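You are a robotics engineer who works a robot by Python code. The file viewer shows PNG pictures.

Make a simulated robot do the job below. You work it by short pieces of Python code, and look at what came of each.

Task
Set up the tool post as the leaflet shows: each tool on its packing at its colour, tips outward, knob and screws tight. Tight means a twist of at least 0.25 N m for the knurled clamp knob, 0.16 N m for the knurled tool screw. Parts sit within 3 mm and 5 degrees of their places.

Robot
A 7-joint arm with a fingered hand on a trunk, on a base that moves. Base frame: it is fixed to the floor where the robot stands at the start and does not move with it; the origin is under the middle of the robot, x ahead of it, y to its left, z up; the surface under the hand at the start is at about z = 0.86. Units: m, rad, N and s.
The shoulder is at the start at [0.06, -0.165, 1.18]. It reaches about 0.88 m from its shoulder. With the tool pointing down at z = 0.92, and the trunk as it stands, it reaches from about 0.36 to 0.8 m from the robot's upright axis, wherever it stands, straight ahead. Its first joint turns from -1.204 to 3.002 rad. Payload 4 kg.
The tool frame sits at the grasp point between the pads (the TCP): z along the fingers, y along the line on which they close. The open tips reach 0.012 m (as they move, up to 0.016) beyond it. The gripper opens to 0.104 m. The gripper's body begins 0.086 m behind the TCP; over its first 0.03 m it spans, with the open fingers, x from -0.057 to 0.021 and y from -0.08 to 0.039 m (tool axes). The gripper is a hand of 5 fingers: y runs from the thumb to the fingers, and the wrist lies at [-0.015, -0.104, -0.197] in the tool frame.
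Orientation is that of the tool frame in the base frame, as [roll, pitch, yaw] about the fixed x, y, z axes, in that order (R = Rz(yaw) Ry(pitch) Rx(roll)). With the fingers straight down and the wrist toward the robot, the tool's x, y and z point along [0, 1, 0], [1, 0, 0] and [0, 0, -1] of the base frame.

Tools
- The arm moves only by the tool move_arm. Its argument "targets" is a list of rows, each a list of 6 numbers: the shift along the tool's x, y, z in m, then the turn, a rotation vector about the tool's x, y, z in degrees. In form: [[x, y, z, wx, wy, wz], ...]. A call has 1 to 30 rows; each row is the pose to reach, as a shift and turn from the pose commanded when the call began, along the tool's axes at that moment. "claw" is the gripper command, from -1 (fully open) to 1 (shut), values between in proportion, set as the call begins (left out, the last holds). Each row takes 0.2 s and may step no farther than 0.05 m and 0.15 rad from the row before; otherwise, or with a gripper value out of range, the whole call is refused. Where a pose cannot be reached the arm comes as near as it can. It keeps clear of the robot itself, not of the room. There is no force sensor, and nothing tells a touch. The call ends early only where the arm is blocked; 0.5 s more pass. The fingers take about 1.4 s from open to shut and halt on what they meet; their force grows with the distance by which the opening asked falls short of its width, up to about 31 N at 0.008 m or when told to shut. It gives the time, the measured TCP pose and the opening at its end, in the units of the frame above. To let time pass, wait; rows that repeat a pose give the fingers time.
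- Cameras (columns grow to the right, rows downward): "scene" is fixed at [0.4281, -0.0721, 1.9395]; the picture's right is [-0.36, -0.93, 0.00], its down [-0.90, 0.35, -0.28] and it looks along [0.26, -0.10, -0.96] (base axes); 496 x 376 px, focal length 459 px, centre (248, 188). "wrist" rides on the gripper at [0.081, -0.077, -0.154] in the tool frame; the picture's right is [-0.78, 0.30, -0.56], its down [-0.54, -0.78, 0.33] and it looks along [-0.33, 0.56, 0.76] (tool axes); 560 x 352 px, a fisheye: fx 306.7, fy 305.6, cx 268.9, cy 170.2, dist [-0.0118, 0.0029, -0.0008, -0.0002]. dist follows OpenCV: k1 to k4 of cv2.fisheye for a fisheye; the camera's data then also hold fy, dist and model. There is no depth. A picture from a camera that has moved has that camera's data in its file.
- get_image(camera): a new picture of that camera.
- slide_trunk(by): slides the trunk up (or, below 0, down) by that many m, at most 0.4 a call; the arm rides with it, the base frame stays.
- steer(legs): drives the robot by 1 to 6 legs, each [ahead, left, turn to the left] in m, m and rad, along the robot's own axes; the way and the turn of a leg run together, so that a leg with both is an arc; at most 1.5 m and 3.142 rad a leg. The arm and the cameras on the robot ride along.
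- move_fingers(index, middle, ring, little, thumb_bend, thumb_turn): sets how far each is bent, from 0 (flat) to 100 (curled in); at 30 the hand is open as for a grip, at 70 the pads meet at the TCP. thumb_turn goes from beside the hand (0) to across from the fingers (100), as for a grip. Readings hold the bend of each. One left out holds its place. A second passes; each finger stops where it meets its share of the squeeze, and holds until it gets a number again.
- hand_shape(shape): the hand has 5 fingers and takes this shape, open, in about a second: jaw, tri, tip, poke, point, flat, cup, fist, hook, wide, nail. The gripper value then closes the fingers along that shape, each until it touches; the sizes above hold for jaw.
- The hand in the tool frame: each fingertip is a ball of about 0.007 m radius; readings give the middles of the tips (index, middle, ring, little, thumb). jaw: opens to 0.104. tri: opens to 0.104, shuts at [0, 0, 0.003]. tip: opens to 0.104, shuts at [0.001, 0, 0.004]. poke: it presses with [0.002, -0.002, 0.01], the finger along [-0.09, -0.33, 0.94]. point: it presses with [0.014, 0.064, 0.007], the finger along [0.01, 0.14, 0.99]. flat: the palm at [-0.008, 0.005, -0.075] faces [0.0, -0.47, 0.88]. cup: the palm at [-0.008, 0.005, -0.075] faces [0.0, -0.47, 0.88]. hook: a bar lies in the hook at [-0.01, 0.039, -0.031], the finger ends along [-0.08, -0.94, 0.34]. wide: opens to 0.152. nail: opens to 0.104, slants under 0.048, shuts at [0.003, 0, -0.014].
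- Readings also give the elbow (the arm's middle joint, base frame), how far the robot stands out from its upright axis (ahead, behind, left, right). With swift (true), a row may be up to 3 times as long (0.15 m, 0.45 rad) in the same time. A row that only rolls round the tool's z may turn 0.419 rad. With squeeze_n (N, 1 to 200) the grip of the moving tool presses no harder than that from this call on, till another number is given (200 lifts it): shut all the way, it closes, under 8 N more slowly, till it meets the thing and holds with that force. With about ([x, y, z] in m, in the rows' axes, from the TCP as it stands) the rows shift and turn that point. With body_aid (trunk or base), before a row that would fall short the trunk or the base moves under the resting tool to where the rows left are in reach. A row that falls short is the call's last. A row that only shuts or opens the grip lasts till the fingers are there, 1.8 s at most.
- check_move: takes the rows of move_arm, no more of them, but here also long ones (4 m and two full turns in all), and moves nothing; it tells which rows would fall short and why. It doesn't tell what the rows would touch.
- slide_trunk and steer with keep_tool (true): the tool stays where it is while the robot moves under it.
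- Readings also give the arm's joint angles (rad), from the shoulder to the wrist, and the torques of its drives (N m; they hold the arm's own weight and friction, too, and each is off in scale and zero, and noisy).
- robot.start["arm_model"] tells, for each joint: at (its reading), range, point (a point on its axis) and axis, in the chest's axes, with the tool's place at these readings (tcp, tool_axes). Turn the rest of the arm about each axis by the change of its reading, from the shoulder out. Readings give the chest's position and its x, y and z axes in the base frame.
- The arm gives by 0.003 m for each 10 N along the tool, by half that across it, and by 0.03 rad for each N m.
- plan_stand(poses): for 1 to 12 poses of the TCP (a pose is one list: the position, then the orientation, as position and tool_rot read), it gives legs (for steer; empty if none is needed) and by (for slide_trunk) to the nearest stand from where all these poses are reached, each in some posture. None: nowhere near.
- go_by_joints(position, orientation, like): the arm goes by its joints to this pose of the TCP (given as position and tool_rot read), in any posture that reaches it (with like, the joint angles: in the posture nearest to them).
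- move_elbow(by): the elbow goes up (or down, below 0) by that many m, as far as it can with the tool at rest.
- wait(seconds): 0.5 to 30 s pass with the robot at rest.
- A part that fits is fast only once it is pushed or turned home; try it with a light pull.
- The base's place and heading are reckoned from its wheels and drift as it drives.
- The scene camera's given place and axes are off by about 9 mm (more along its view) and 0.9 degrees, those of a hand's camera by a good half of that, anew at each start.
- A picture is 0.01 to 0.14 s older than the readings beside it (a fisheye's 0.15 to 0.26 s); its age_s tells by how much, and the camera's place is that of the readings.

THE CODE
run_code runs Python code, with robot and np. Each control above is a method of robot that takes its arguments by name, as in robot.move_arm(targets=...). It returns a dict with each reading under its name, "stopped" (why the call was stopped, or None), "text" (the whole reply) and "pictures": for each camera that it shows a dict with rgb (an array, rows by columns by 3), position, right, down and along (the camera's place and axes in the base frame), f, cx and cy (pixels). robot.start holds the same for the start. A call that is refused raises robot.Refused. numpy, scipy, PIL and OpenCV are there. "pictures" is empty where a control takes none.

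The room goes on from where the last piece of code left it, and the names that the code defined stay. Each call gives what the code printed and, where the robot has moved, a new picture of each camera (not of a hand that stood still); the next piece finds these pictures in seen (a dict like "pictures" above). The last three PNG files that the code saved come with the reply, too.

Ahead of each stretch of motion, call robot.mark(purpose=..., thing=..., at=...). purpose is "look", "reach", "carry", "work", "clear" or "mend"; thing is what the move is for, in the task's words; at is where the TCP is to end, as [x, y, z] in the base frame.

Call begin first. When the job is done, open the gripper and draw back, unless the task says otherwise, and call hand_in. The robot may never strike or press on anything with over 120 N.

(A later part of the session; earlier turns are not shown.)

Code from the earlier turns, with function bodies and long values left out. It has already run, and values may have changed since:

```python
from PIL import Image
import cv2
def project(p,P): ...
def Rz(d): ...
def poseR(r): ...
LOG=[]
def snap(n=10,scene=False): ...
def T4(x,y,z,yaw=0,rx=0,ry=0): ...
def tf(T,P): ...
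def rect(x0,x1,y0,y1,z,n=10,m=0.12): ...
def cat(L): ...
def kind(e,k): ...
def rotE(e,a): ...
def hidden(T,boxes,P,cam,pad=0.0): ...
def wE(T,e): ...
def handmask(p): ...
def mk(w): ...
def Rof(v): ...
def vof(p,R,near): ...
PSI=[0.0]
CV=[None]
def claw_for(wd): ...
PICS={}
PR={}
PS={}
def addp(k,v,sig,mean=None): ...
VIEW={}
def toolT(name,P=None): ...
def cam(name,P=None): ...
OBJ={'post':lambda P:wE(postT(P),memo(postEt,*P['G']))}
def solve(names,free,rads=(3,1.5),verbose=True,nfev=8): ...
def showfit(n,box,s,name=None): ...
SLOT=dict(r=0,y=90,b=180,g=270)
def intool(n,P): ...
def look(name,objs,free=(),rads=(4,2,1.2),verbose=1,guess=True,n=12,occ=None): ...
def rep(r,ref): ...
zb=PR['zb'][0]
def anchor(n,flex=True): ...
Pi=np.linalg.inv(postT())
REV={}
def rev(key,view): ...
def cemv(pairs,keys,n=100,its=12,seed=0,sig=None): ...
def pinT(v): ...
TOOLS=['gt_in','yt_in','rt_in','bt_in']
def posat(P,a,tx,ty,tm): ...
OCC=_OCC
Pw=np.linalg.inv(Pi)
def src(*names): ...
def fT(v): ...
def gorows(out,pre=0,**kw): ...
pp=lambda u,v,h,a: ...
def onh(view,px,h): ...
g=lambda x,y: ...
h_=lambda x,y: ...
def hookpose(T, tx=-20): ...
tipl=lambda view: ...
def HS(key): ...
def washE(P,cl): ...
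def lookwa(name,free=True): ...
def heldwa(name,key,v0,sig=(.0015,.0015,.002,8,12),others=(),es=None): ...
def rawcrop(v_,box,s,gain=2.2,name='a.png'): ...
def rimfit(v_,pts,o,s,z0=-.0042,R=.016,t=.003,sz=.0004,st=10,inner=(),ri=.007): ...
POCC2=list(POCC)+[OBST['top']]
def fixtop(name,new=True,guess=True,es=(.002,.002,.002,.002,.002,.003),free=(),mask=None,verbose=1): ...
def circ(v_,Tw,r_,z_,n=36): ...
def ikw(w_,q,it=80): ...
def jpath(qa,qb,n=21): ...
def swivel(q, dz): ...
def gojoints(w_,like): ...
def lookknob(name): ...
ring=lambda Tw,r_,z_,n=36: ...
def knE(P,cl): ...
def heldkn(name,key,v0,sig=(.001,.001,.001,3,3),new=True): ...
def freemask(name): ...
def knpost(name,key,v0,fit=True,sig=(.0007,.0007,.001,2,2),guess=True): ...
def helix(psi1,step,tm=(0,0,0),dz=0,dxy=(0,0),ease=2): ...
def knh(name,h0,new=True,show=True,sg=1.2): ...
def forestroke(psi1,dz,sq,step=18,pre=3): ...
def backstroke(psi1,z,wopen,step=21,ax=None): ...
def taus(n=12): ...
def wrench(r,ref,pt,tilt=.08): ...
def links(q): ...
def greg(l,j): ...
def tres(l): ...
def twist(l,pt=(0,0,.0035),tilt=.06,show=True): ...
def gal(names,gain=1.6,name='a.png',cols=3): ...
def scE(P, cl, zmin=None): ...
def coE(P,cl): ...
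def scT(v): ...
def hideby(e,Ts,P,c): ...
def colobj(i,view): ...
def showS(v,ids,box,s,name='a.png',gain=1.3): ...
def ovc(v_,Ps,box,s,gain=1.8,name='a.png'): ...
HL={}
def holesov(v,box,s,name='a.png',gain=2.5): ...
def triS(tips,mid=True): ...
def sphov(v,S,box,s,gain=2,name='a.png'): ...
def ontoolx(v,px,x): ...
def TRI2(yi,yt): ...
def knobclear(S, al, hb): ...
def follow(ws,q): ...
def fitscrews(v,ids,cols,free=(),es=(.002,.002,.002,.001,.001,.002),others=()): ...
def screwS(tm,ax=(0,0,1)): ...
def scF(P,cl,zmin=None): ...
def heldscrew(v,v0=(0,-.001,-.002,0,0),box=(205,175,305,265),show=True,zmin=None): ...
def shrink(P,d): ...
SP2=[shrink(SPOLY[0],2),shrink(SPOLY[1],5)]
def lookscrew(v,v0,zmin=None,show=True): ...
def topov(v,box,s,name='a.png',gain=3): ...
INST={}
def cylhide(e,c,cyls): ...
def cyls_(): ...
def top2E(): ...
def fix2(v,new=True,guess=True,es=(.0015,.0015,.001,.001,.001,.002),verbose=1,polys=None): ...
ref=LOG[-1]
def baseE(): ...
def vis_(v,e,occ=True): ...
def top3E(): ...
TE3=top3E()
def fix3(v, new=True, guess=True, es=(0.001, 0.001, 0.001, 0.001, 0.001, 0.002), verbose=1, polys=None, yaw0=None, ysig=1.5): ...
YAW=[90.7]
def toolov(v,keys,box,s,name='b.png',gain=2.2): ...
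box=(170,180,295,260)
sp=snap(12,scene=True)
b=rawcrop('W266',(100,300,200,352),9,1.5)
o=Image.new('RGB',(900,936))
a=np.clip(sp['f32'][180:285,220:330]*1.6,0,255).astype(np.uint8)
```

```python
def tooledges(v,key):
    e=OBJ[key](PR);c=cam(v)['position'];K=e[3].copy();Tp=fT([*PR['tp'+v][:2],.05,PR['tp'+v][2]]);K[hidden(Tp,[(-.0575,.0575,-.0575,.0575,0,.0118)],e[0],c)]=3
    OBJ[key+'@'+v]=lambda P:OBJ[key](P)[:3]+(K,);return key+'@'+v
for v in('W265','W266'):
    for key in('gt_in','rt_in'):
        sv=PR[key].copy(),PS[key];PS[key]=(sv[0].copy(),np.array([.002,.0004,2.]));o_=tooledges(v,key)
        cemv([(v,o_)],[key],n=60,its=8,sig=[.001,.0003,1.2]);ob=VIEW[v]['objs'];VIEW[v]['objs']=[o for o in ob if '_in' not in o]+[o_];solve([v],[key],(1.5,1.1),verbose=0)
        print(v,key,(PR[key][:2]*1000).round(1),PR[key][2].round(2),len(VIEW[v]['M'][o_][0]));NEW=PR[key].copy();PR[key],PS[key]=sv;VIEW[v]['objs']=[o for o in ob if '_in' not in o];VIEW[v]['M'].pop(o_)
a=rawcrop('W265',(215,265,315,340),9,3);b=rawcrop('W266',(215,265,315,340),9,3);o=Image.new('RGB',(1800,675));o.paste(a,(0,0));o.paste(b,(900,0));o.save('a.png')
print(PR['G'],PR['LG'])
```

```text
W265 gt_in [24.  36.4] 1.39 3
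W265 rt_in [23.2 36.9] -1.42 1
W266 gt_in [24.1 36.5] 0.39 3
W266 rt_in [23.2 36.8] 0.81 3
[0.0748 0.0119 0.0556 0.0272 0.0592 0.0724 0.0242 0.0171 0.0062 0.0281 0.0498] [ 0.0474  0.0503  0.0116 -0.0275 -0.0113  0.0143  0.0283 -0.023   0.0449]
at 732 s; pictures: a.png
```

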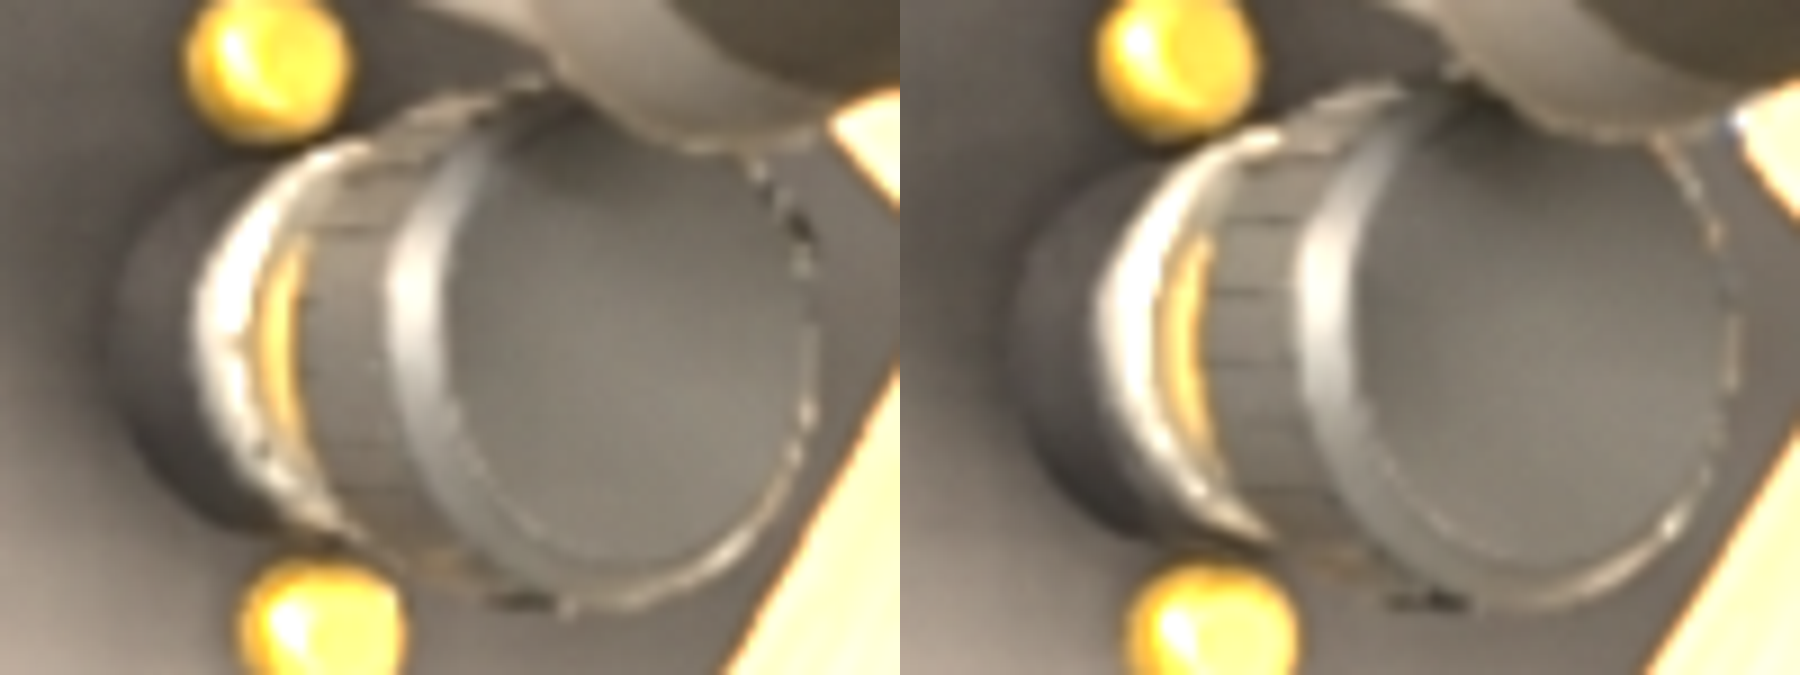

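```python
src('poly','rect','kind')
def endT(k,v):  # v: protrusion of the body's end, lateral place of the end, yaw
    return Pw@T4(0,0,0,SLOT[k]+90)@T4(-v[0],v[1],0,v[2])
TH={'g':.0362,'r':.0302,'y':.0322,'b':.0344}
def endE(k):
    w=.008;h1=.0454;h0=TH[k];pts=[(.014,w),(0,w),(0,-w),(.014,-w)]
    L=[]
    for (a,b),n,N in(((pts[0],pts[1]),7,(0,1,0)),((pts[1],pts[2]),9,(-1,0,0)),((pts[2],pts[3]),7,(0,-1,0))):
        u=np.linspace(.1,.9,n)[:,None];P=np.array(a)*(1-u)+np.array(b)*u;d=np.array(b)-a;d=np.r_[d/np.linalg.norm(d),0]
        L.append((np.c_[P,np.full(n,h1)],np.tile(d,(n,1)),np.tile(N,(n,1)).astype(float),np.zeros(n,int)))
        if N[0]==0: L.append((np.c_[P,np.full(n,h0)],np.tile(d,(n,1)),np.tile(N,(n,1)).astype(float),np.full(n,2)))
    return cat(L)
def fitend(v,k,v0=(.066,.0365,0),show=False):
    key='en'+k+v;addp(key,v0,[.003,.002,.7]);E=endE(k);c=cam(v)['position'];e=wE(endT(k,PR[key]),E);K=e[3].copy()
    tp=PR.get('tp'+v,[0,0,90.7]);K[hidden(fT([tp[0],tp[1],.05,tp[2]]),[(-.0575,.0575,-.0575,.0575,0,.0118)],e[0],c)]=3;K=vis_(v,e[:3]+(K,),occ=False)
    o_=key+'@';OBJ[o_]=lambda P:wE(endT(k,P[key]),E)[:3]+(K,)
    if (K!=3).sum()<10: return None
    cemv([(v,o_)],[key],n=60,its=8,sig=[.0012,.001,.5]);V=VIEW[v];ob=V['objs'];oc=V.get('occ',[]);V['objs']=ob+[o_];V['occ']=[];solve([v],[key],(1.5,1.1),verbose=0);n=len(V['M'][o_][0])
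    print(v,k,'end',(PR[key][:2]*1000).round(1),PR[key][2].round(1),'n',n);V['objs']=ob;V['occ']=oc;V['M'].pop(o_);e=OBJ[o_](PR);return e[0][e[3]!=3]
for v in('W262','W263','W264'): fix3(v,new=False,verbose=0)
P_={}
for v in('W262','W263','W264','W265','W266'):
    P_[v]=[fitend(v,k) for k in 'gr']
a=ovc('W265',[(p_,'blue') for p_ in P_['W265']],(105,180,235,352),6,2,None);b=ovc('W266',[(p_,'blue') for p_ in P_['W266']],(105,180,235,352),6,2,None);o=Image.new('RGB',(1560,1032));o.paste(a,(0,0));o.paste(b,(780,0));o.save('a.png')
```

```text
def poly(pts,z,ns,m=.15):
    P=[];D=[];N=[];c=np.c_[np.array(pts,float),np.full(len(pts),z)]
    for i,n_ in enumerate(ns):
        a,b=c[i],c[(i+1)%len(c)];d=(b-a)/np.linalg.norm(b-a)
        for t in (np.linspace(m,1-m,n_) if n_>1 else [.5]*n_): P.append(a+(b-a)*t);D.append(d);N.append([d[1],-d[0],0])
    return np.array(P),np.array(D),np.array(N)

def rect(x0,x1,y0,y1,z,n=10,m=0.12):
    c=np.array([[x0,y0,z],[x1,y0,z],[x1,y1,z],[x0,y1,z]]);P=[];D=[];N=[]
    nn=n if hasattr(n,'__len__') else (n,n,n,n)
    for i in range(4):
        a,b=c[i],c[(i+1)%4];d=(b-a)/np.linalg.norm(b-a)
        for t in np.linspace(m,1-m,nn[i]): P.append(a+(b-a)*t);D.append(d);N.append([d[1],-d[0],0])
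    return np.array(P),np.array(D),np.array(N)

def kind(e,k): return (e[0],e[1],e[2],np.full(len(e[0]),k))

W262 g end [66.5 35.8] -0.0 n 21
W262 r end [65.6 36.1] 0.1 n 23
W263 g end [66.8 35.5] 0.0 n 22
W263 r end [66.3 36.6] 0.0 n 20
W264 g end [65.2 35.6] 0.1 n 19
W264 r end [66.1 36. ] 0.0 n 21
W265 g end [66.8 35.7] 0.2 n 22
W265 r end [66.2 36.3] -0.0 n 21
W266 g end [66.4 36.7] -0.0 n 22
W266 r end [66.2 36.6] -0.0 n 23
at 732 s; pictures: a.png
```

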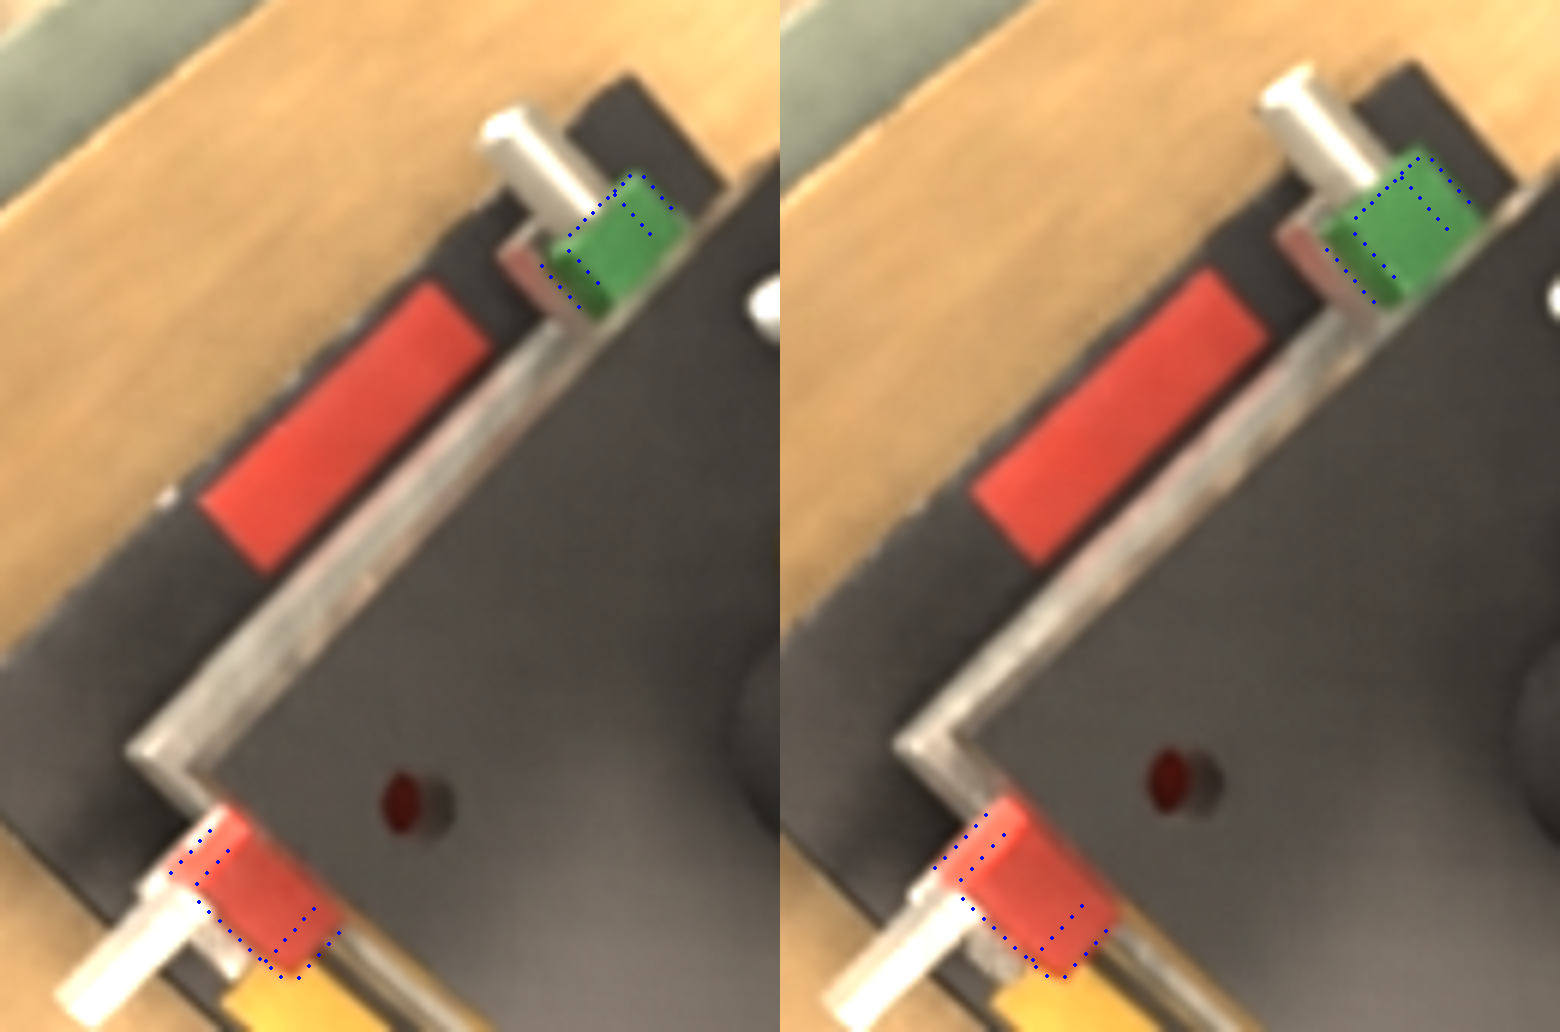

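```python
def helix2(psi1,step,tm=(0,0,0),dz=0,dxy=(0,0),tilt=None,ease=2,fast=3):
    v=CV[0];tm=np.array(tm,float);P0=v[:3]+Rof(v)@tm;n=max(1,int(np.ceil(abs(psi1-v[3])/step+ease*.5)));t1=v[4:6] if tilt is None else np.array(tilt,float)
    w=np.minimum(np.minimum(np.arange(1,n+1),np.arange(n,0,-1))/ease,1.);s=np.cumsum(w)/w.sum();out=[]
    for k in s:
        kk=min(1,fast*k);a=v[3]+k*(psi1-v[3]);t_=v[4:6]+kk*(t1-v[4:6]);out.append(mk(posat(P0+np.r_[np.array(dxy)*kk,dz*k],a,t_[0],t_[1],tm)))
    return np.array(out)
anchor('W266',flex=False);YAW[0]=88.3
tm=tf(pinT(PR['hsW266']),[0,0,-.006]);print(tm,CV[0])
out=helix2(-20,8.4,tm,dz=-.0015)
robot.mark(purpose='work',thing='knurled tool screw',at=[float(x) for x in out[-1][:3]])
r=gorows(out);rep(r,ref);twist(r)
def holeW(k,tp): return tf(fT([tp[0],tp[1],.05,tp[2]]),Rz(90*k)@np.array([-.0365,-.0422,.0118]))
def scrh(v,k,h0,new=True,show=True,polys=None,guess=False,box=(195,170,305,270),es=(.0015,.0015,.001,.001,.001,.002),sh=.0015):
    # height of the head's top of the screw in hole k
    INST.pop(k,None);INST[k]=h0/1000;tp=fix3(v,new=new,guess=guess,polys=polys,verbose=0,es=es);H=holeW(k,PR[tp]);key='sh'+v;addp(key,[H[0],H[1],zb+h0/1000],[.0004,.0004,.003])
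    REV[key]=((lambda P,w:T4(*P[key],0)),(lambda P,cl:scF(P,cl,zmin=.0618-h0/1000+.002)));o_=rev(key,v);sc_=cemv([(v,o_)],[key],n=50,its=8,sig=[.0003,.0003,sh]);V=VIEW[v];V['objs']=V['objs']+[o_];solve([v],[key,tp],(1.5,1.2),verbose=0)
    h=(PR[key][2]-zb)*1000;YAW[0]=PR[tp][2];INST[k]=h/1000;HL[k]=holeW(k,PR[tp])
    print(v,'head top h %.1f'%h,'plate',(PR[tp][:2]*1000).round(1),PR[tp][2].round(2),'off hole',((PR[key][:2]-HL[k][:2])*1000).round(1),'cem',sc_[0],'n',len(V['M'][o_][0]),'e',(PR['e_'+v][:3]*1000).round(1),'head in tool',(intool(v,PR[key])*1000).round(1))
    if show: showfit(v,box,10,'a.png')
    return h
scrh('W267',2,101.5,polys=SP2,box=(130,150,330,340))
showfit('W267',(110,110,350,350),5,'a.png')
```

```text
[-0.0025  0.0019  0.0035] [ 0.5836 -0.1281  0.9687 84.9747 -2.8363 -0.7973]
t 735.4 pose [0.5821, -0.1227, 0.9688, -20.2519, -3.1851, -0.6879] w 0.0142 stopped None | err mm [-3.1  0.4  1.6] [-0.25 -0.35  0.11]
   q [1.496, 0.972, -1.864, 2.321, 0.597, -1.51, 1.826] tau [13.18, -1.47, 5.56, 3.96, -0.27, 0.06, -0.12] tips [0.009, 0.0101, 0.0025] [-0.0012, -0.0152, 0.0018] chest z 1.2608
z 0.9688 cmd 0.9672 F [ 1.6  1.8 -3.2] tips [0.009, 0.0101, 0.0025] [-0.0012, -0.0152, 0.0018] w 0.0142
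t 735.4 F tool [ 1.  -1.4  1.3] tilt M [-0. -0.] twist cw -0.017 +- 0.050 res [-0.5 -0.4  0.1 -0.  -0.  -0.2 -0. ] tips [[9.0, 10.1, 2.5], [-9.5, 15.5, 3.6], [-1.2, -15.2, 1.8]]
W267 head top h 101.0 plate [-0.  -0.4] 89.27 off hole [-0.4 -0.2] cem 31.2 n 43 e [ 3.7  0.4 -0.1] head in tool [-4.1  2.1 -1.7]
at 735 s; pictures: scene, wrist, a.png
```

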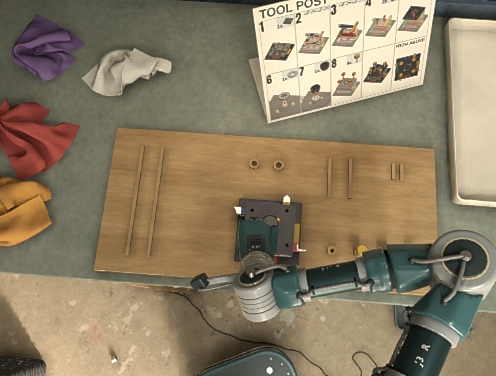

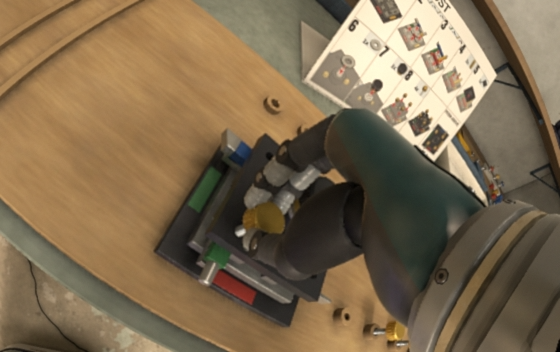

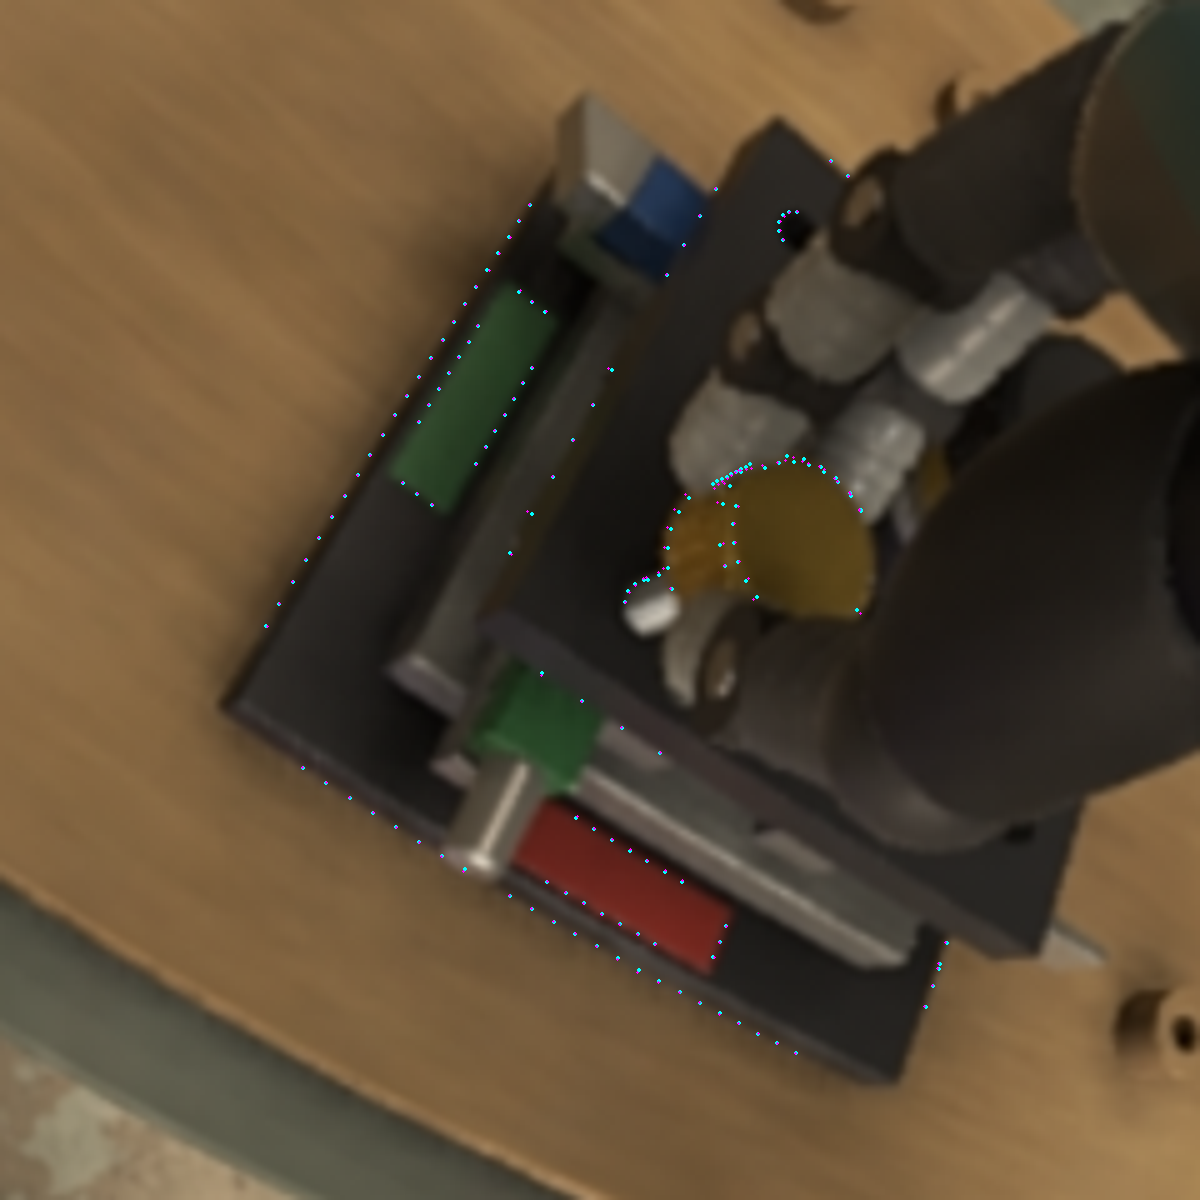

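```python
def fitpose(v): T=toolT(v);return vof(T[:3,3],T[:3,:3],PSI[0])
print('fit - cmd',((fitpose('W267')-CV[0])[:3]*1000).round(1),(fitpose('W267')-CV[0])[3:].round(2))
TM=np.array([-.002,.0012,.0035])
def back2(psi1,axis,hball,wopen=.035,step=21):
    # open and swing back, ending level with the grip point on the axis
    v=CV[0];P0=v[:3]+Rof(v)@TM;out=helix2(psi1,step,TM,dz=zb+hball/1000-P0[2],dxy=np.array(axis[:2])-P0[:2],tilt=(0,0),fast=2);return gorows(out,pre=1,claw=claw_for(wopen),swift=True)
def fore2(psi1,dz,sq=14,step=19,pre=3,dxy=(0,0)):
    out=helix2(psi1,step,TM,dz=dz,dxy=dxy,fast=1);return gorows(out,pre=pre,claw=1,squeeze_n=sq,swift=True)
NOM={k:holeW(k,[0.0001,0.0001,90.]) for k in range(4)}
r=back2(85,NOM[2],101-5.5)
scrh('W268',2,101)
print('fit - cmd',((fitpose('W268')-CV[0])[:3]*1000).round(1),(fitpose('W268')-CV[0])[3:].round(2))
```

```text
fit - cmd [-1.   0.8  1.4] [-0.   -0.37 -0.08]
t 738.5 pose [0.5787, -0.126, 0.9686, 85.0386, 0.034, -0.1719] w 0.0362 stopped None | err mm [-4.   1.6  0.1] [ 0.04  0.03 -0.17]
   q [1.555, 1.138, -1.833, 1.881, 2.026, -0.881, -1.007] tau [15.35, -1.38, 7.21, 2.06, 0.48, 0.45, -0.15] tips [0.0083, 0.0238, 0.004] [-0.0001, -0.0252, 0.0038] chest z 1.2608
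W268 head top h 100.6 plate [-0.3 -0.1] 89.6 off hole [ 0.2 -0.3] cem 39.4 n 60 e [ 2.5 -0.4  0.7] head in tool [-2.7  0.4 -0.8]
fit - cmd [-0.5  0.6  0.8] [ 0.2  -0.02 -0.25]
at 738 s; pictures: scene, wrist, a.png
```

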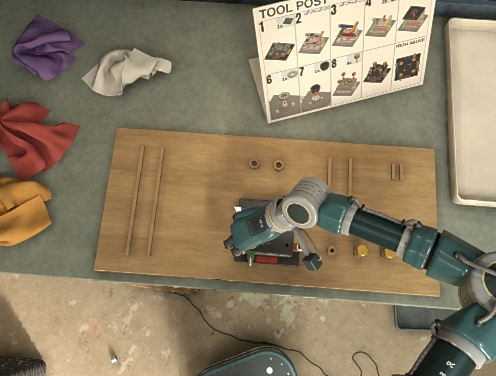

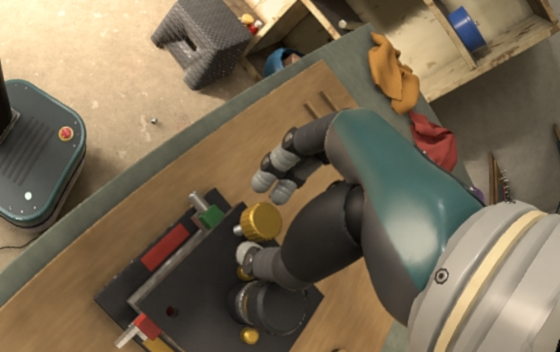

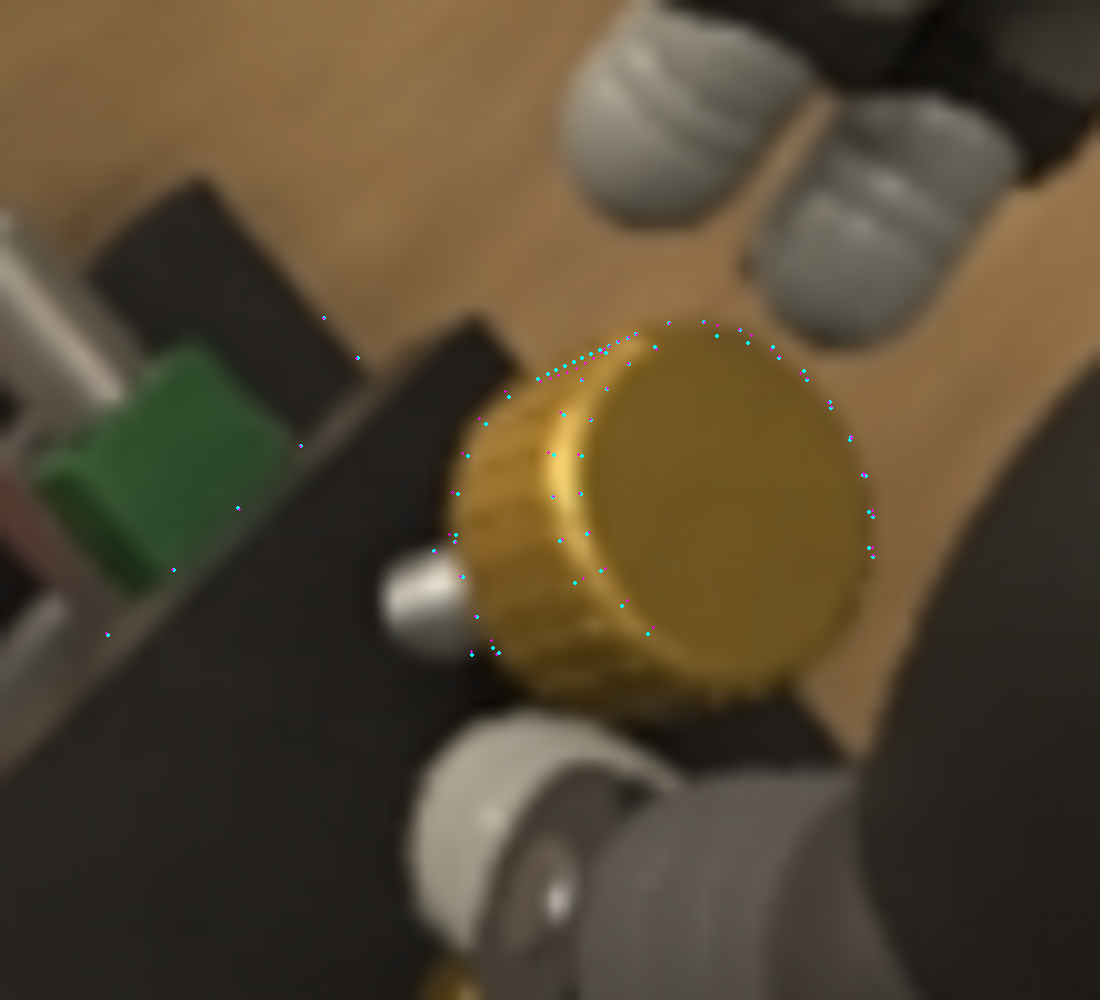

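```python
OP=[shrink(np.array([(400,850),(415,765),(470,712),(540,700),(620,722),(690,765),(845,750),(895,640),(955,510),(1100,345),(1600,350),(1600,1500),(700,1400),(470,1100),(465,960),(420,920)],np.float32)/10+[195,170],2),
 shrink(np.array([(555,120),(600,30),(680,-80),(800,-350),(1400,-450),(1400,200),(1030,195),(950,285),(880,355),(800,352),(740,285),(735,205),(660,238),(595,222)],np.float32)/10+[195,170],2)]
NV=[268]
def nv(): NV[0]+=1;return 'W%d'%NV[0]
h=scrh('W268',2,100.6,new=False,polys=OP,show=False);HH={2:[h]}
off=(fitpose('W268')-CV[0])[:3]
def cycle(k,p0,p1,h,dz=-.0012,sq=14,hb=5.5,show=False):
    robot.mark(purpose='work',thing='knurled tool screw',at=[float(x) for x in CV[0][:3]])
    r=fore2(p1,dz,sq);w=twist(r,pt=TM)
    r=back2(p0,NOM[k][:2]-off[:2],h-.35-hb-off[2]*1000)
    h=scrh(nv(),k,h-.35,polys=OP,show=show,guess=True);HH[k].append(h);return h
h=cycle(2,85,-20,h);h=cycle(2,85,-20,h,show=True);print(HH)
```

```text
W268 head top h 100.4 plate [-0.3  0. ] 89.7 off hole [ 0.3 -0.3] cem 39.5 n 82 e [ 2.5 -0.4  0.5] head in tool [-2.8  0.6 -0.7]
t 741.6 pose [0.5814, -0.1232, 0.9691, -19.9855, -0.6069, 0.1719] w 0.0169 stopped None | err mm [-2.9  1.1  1.8] [ 0.01 -0.61  0.17]
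   q [1.293, 1.014, -1.621, 2.306, 0.611, -1.525, 1.7] tau [12.04, 0.61, 5.11, 3.82, -0.07, -0.39, -0.18] tips [0.0079, 0.0128, 0.004] [-0.0008, -0.0166, 0.0031] chest z 1.2628
t 741.6 F tool [-1.3 -1.3  2.1] tilt M [ 0.   -0.02] twist cw 0.027 +- 0.050 res [-0.6 -1.3  0.5 -0.5  0.1 -0.6 -0.1] tips [[7.9, 12.8, 4.0], [-8.5, 15.7, 3.6], [-0.8, -16.6, 3.1]]
t 744.5 pose [0.5794, -0.1279, 0.9684, 84.9232, 0.2631, -0.3438] w 0.0356 stopped None | err mm [-3.8  0.3  1.5] [-0.08  0.26 -0.34]
   q [1.45, 1.147, -1.705, 1.88, 1.974, -0.922, -0.983] tau [14.44, -0.72, 7.01, 2.1, 0.5, 0.69, -0.15] tips [0.0075, 0.0248, 0.0033] [-0.001, -0.0261, 0.0029] chest z 1.2612
W269 head top h 100.6 plate [-0.3  0.3] 90.97 off hole [-0.2 -0.5] cem 49.6 n 79 e [ 1.5 -1.1 -1.4] head in tool [-0.6  1.3 -2.7]
t 748.2 pose [0.582, -0.1243, 0.967, -20.2698, -0.4923, -0.2865] w 0.0194 stopped None | err mm [-2.8  0.6  1.3] [-0.27 -0.49 -0.29]
   q [1.159, 1.005, -1.475, 2.299, 0.585, -1.576, 1.639] tau [12.59, 0.61, 5.44, 4.58, -0.29, -0.02, -0.1] tips [0.0082, 0.0156, 0.004] [0.0002, -0.0157, 0.0015] chest z 1.2633
t 748.2 F tool [ 0.5 -0.9  1.6] tilt M [-0.01 -0.02] twist cw 0.038 +- 0.050 res [-0.3 -1.7 -0.2 -0.1 -0.3 -0.8 -0. ] tips [[8.2, 15.6, 4.0], [-8.6, 15.7, 4.5], [0.2, -15.7, 1.5]]
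t 751.7 pose [0.5806, -0.1268, 0.9656, 85.0383, 0.2058, -0.1719] w 0.0353 stopped None | err mm [-2.6  1.4 -1.5] [ 0.04  0.21 -0.17]
   q [1.307, 1.14, -1.536, 1.868, 1.922, -0.979, -0.96] tau [14.52, 0.41, 7.22, 2.78, 0.49, 0.5, -0.14] tips [0.0091, 0.0237, 0.0032] [-0.0003, -0.0252, 0.0029] chest z 1.2611
W270 head top h 100.0 plate [-0.2  0.3] 89.44 off hole [-0.1 -0.2] cem 51.4 n 68 e [ 0.8 -0.9  0.4] head in tool [-2.1  1.  -3.8]
{2: [np.float64(100.38247379346232), np.float64(100.61270693270441), np.float64(99.98096963920166)]}
at 752 s; pictures: scene, wrist, a.png
```

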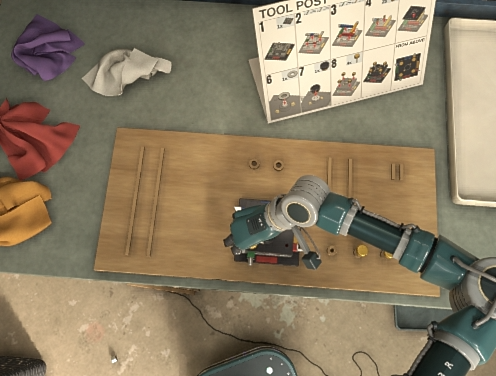

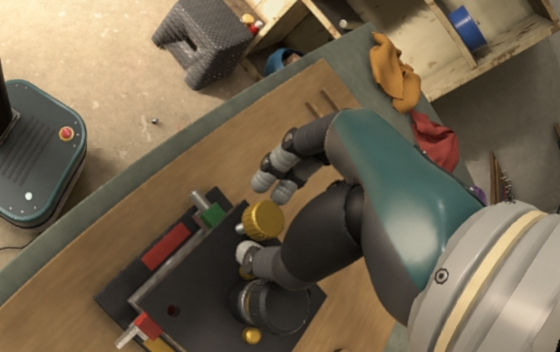

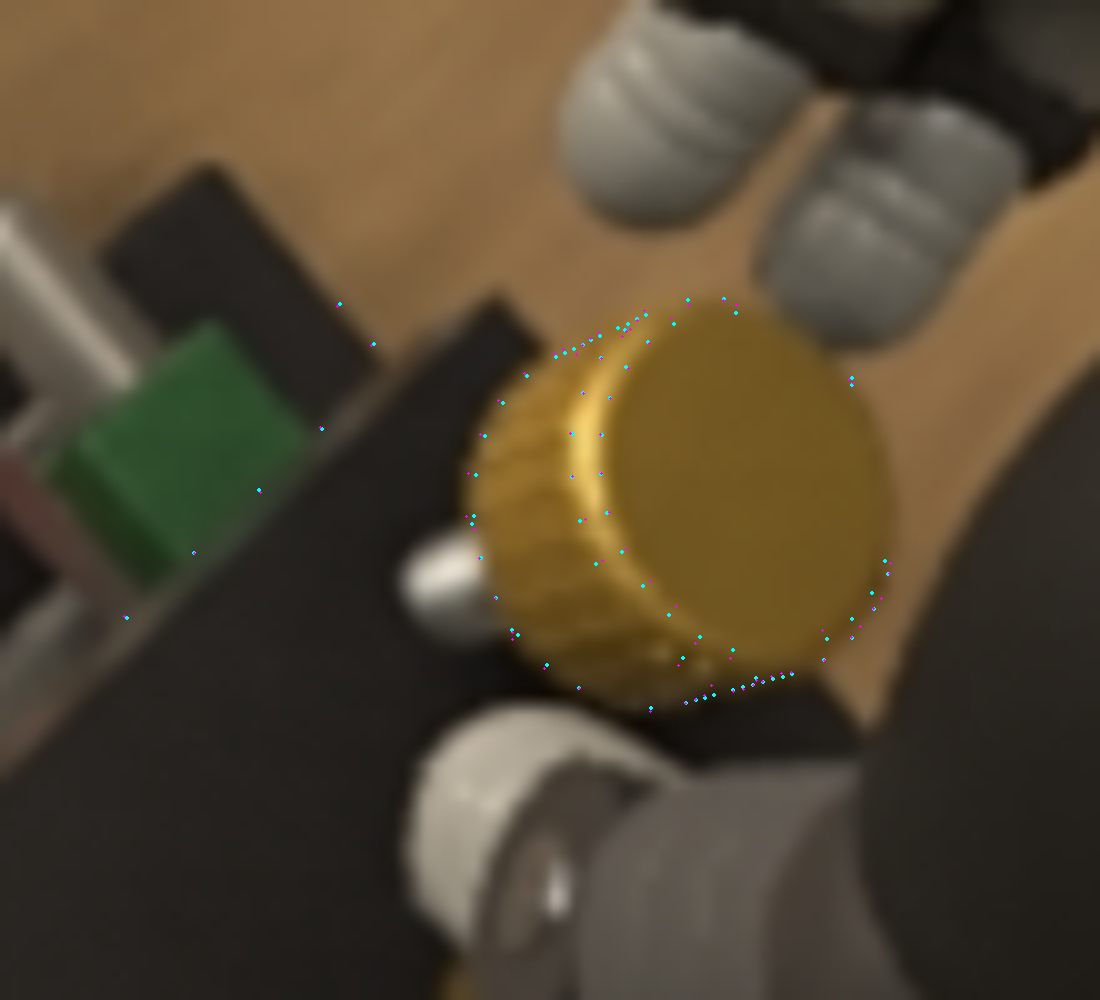

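```python
off=np.array([-.001,.0003,0.0])
def cycle(k,p0,p1,h,dz=-.0012,sq=14,hb=5.0,show=False,adv=.35):
    robot.mark(purpose='work',thing='knurled tool screw',at=[float(x) for x in CV[0][:3]])
    out=helix2(p1,19,TM,dz=dz,fast=1);b=CV[0]
    import io,contextlib
    with contextlib.redirect_stdout(io.StringIO()) as f: r=gorows(out,pre=3,claw=1,squeeze_n=sq,swift=True)
    if 'short' in f.getvalue() or r['stopped']: print(f.getvalue());raise Exception('stopped')
    w=twist(r,pt=TM,show=False);tp=(np.array(r['fingertips'])[[0,1,4]]*1000).round(1).tolist();yaw=vof(np.array(r['position']),poseR(r),PSI[0])[3]-p1
    print('t',r['t'],'twist %.2f'%w[5],'F',w[:3].round(1),'yaw err %.1f'%yaw,'tips',tp,'q',r['joint angles'])
    if w[5]>.13 or tp[2][0]<-3.5: print('SEATED?');return None
    with contextlib.redirect_stdout(io.StringIO()) as f: r=back2(p0,NOM[k][:2]-off[:2],h-adv-hb-off[2]*1000)
    if 'short' in f.getvalue() or r['stopped']: print(f.getvalue());raise Exception('stopped')
    v=nv();h2=scrh(v,k,h-adv,polys=OP,show=show,guess=True);HH[k].append(round(float(h2),1));print('     fit-cmd',((fitpose(v)-CV[0])[:3]*1000).round(1));return .5*h2+.5*(h-adv)
for i in range(3):
    h=cycle(2,85,-20,h,dz=-.0015,show=(i==2))
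    if h is None: break
print(np.round(HH[2],1))
```

```text
t 754.8 twist -0.05 F [ 1.5 -1.   0.2] yaw err -0.2 tips [[8.7, 11.8, 4.8], [-8.8, 14.8, 3.7], [-0.5, -18.8, 3.2]] q [1.094, 1.002, -1.408, 2.295, 0.56, -1.583, 1.613]
W271 head top h 99.8 plate [-0.5  0.8] 88.64 off hole [-0.1 -0.5] cem 51.4 n 74 e [ 2.8  0.1 -0.3] head in tool [-0.9  1.4 -3.3]
     fit-cmd [ 0.9  0.9 -1.6]
t 761.3 twist -0.04 F [1.6 0.2 1.5] yaw err -0.3 tips [[9.3, 14.7, 5.2], [-7.9, 16.4, 1.9], [0.4, -17.0, 3.5]] q [1.047, 0.995, -1.337, 2.299, 0.564, -1.613, 1.58]
W272 head top h 99.9 plate [-0.4  0.8] 88.46 off hole [-0.1 -0.4] cem 51.0 n 79 e [ 2.6  0.6 -0.7] head in tool [-1.   1.4 -3.5]
     fit-cmd [ 1.1  1.1 -1.5]
t 768.0 twist 0.11 F [-1.9  1.8  1.8] yaw err -0.3 tips [[9.0, 14.9, 2.9], [-9.5, 16.2, 3.8], [-0.6, -14.3, 2.3]] q [0.986, 0.988, -1.278, 2.295, 0.548, -1.621, 1.552]
W273 head top h 99.5 plate [-0.   0.9] 88.08 off hole [-0.3 -0.5] cem 50.0 n 80 e [ 4.3 -1.3 -0.9] head in tool [-1.6  2.2 -2.4]
     fit-cmd [ 1.   0.3 -0.7]
[100.4 100.6 100.   99.8  99.9  99.5]
at 771 s; pictures: scene, wrist, a.png
```

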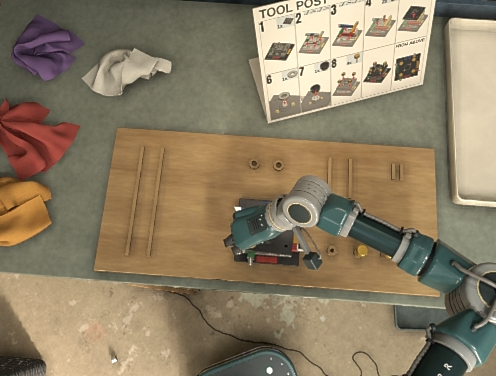

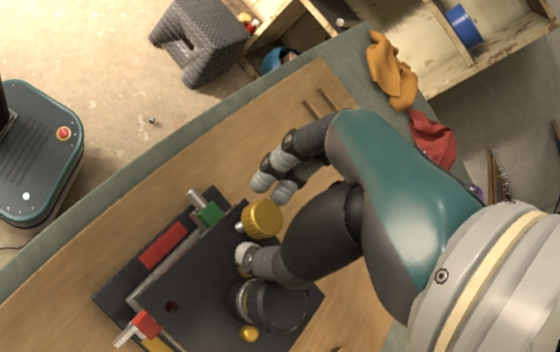

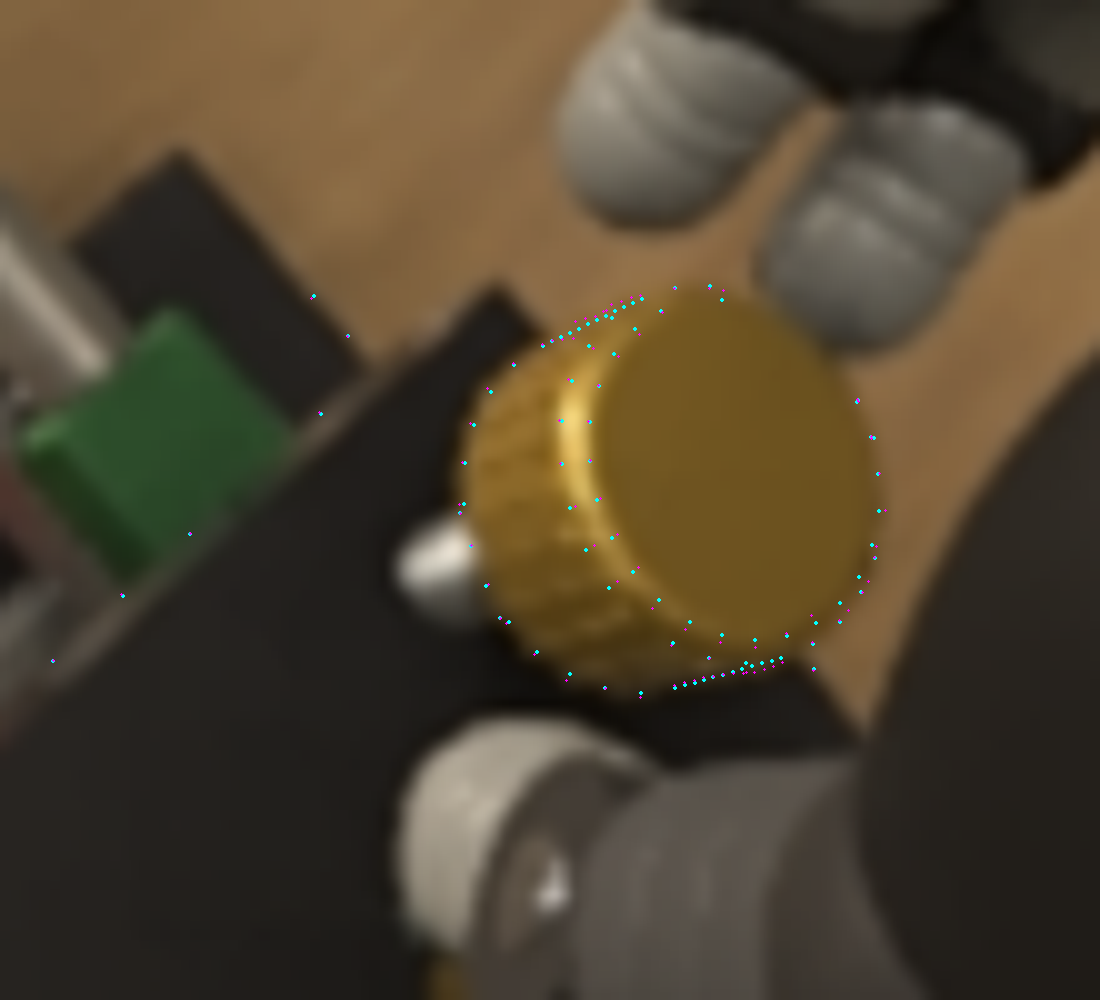

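```python
for v in['W%d'%i for i in range(266,274)]:
    for k in 'grb': fitend(v,k,(.067,.0365,0) if k!='b' else (.066,.0365,0))
sp2=snap(12,scene=True);o=Image.new('RGB',(1760,880))
def sc_(p,box=(225,185,313,273)): return Image.fromarray(np.clip(p['f32'][box[1]:box[3],box[0]:box[2]]*1.8,0,255).astype(np.uint8)).resize((880,880),Image.BICUBIC)
o.paste(sc_(VIEW['S14']['p']),(0,0));o.paste(sc_(sp2),(880,0));o.save('a.png')
a=rawcrop('W268',(85,180,235,352),6,2);b=rawcrop('W273',(85,180,235,352),6,1.7);o2=Image.new('RGB',(1800,1032));o2.paste(a,(0,0));o2.paste(b,(900,0));o2.save('b.png');o.save('a.png')
for l in LOG[-14:]: print(l['t'],l['robot x, y, heading'],l['chest position'],np.round(l['chest axes'][0],4))
```

```text
W266 g end [66.6 36.7] -0.1 n 22
W266 r end [66.3 36.3] -0.0 n 28
W267 g end [66.2 36.6] -0.0 n 27
W267 b end [67.3 37.5] -0.2 n 25
W268 g end [66.9 36.8] -0.0 n 20
W268 r end [66.  36.8] 0.0 n 24
W269 g end [68.4 36.8] 0.1 n 25
W269 r end [65.7 35.9] 0.1 n 19
W270 g end [68.2 36.8] -0.2 n 23
W270 r end [65.8 36. ] 0.1 n 19
W271 g end [68.1 36.7] -0.1 n 24
W271 r end [65.8 36.3] 0.2 n 26
W272 g end [68.2 37. ] 0.0 n 26
W272 r end [65.6 36. ] 0.1 n 23
W273 g end [66.9 36.7] 0.1 n 22
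W273 r end [65.8 36. ] 0.2 n 28
730.9 [0.13, 0.0515, -0.015] [0.1306, 0.0447, 1.2626] [ 0.9999 -0.016  -0.0023]
732.0 [0.13, 0.0515, -0.015] [0.1304, 0.0447, 1.2626] [ 0.9999 -0.0159 -0.0021]
735.4 [0.13, 0.0515, -0.015] [0.1306, 0.0448, 1.2608] [ 0.9999 -0.0161 -0.0024]
738.5 [0.1301, 0.0515, -0.015] [0.1302, 0.0443, 1.2608] [ 0.9999 -0.0159 -0.0021]
741.6 [0.1301, 0.0515, -0.015] [0.1308, 0.0455, 1.2628] [ 0.9999 -0.0161 -0.0023]
744.5 [0.1301, 0.0515, -0.015] [0.1298, 0.0436, 1.2612] [ 0.9999 -0.0159 -0.0022]
748.2 [0.1301, 0.0515, -0.015] [0.1308, 0.0447, 1.2633] [ 0.9999 -0.0159 -0.0022]
751.7 [0.13, 0.0515, -0.015] [0.1317, 0.0441, 1.2611] [ 0.9999 -0.016  -0.0022]
754.8 [0.13, 0.0514, -0.015] [0.1309, 0.0446, 1.2637] [ 0.9999 -0.0161 -0.0023]
757.8 [0.13, 0.0515, -0.015] [0.1307, 0.0441, 1.2603] [ 0.9999 -0.016  -0.002 ]
761.3 [0.13, 0.0514, -0.015] [0.1304, 0.0446, 1.2605] [ 0.9999 -0.0161 -0.0019]
764.7 [0.13, 0.0515, -0.015] [0.1299, 0.0442, 1.262] [ 0.9999 -0.016  -0.0021]
768.0 [0.13, 0.0515, -0.015] [0.1305, 0.045, 1.2621] [ 0.9999 -0.0159 -0.0018]
770.8 [0.13, 0.0515, -0.015] [0.1314, 0.0442, 1.2601] [ 0.9999 -0.0159 -0.0022]
at 771 s; pictures: b.png, a.png
```

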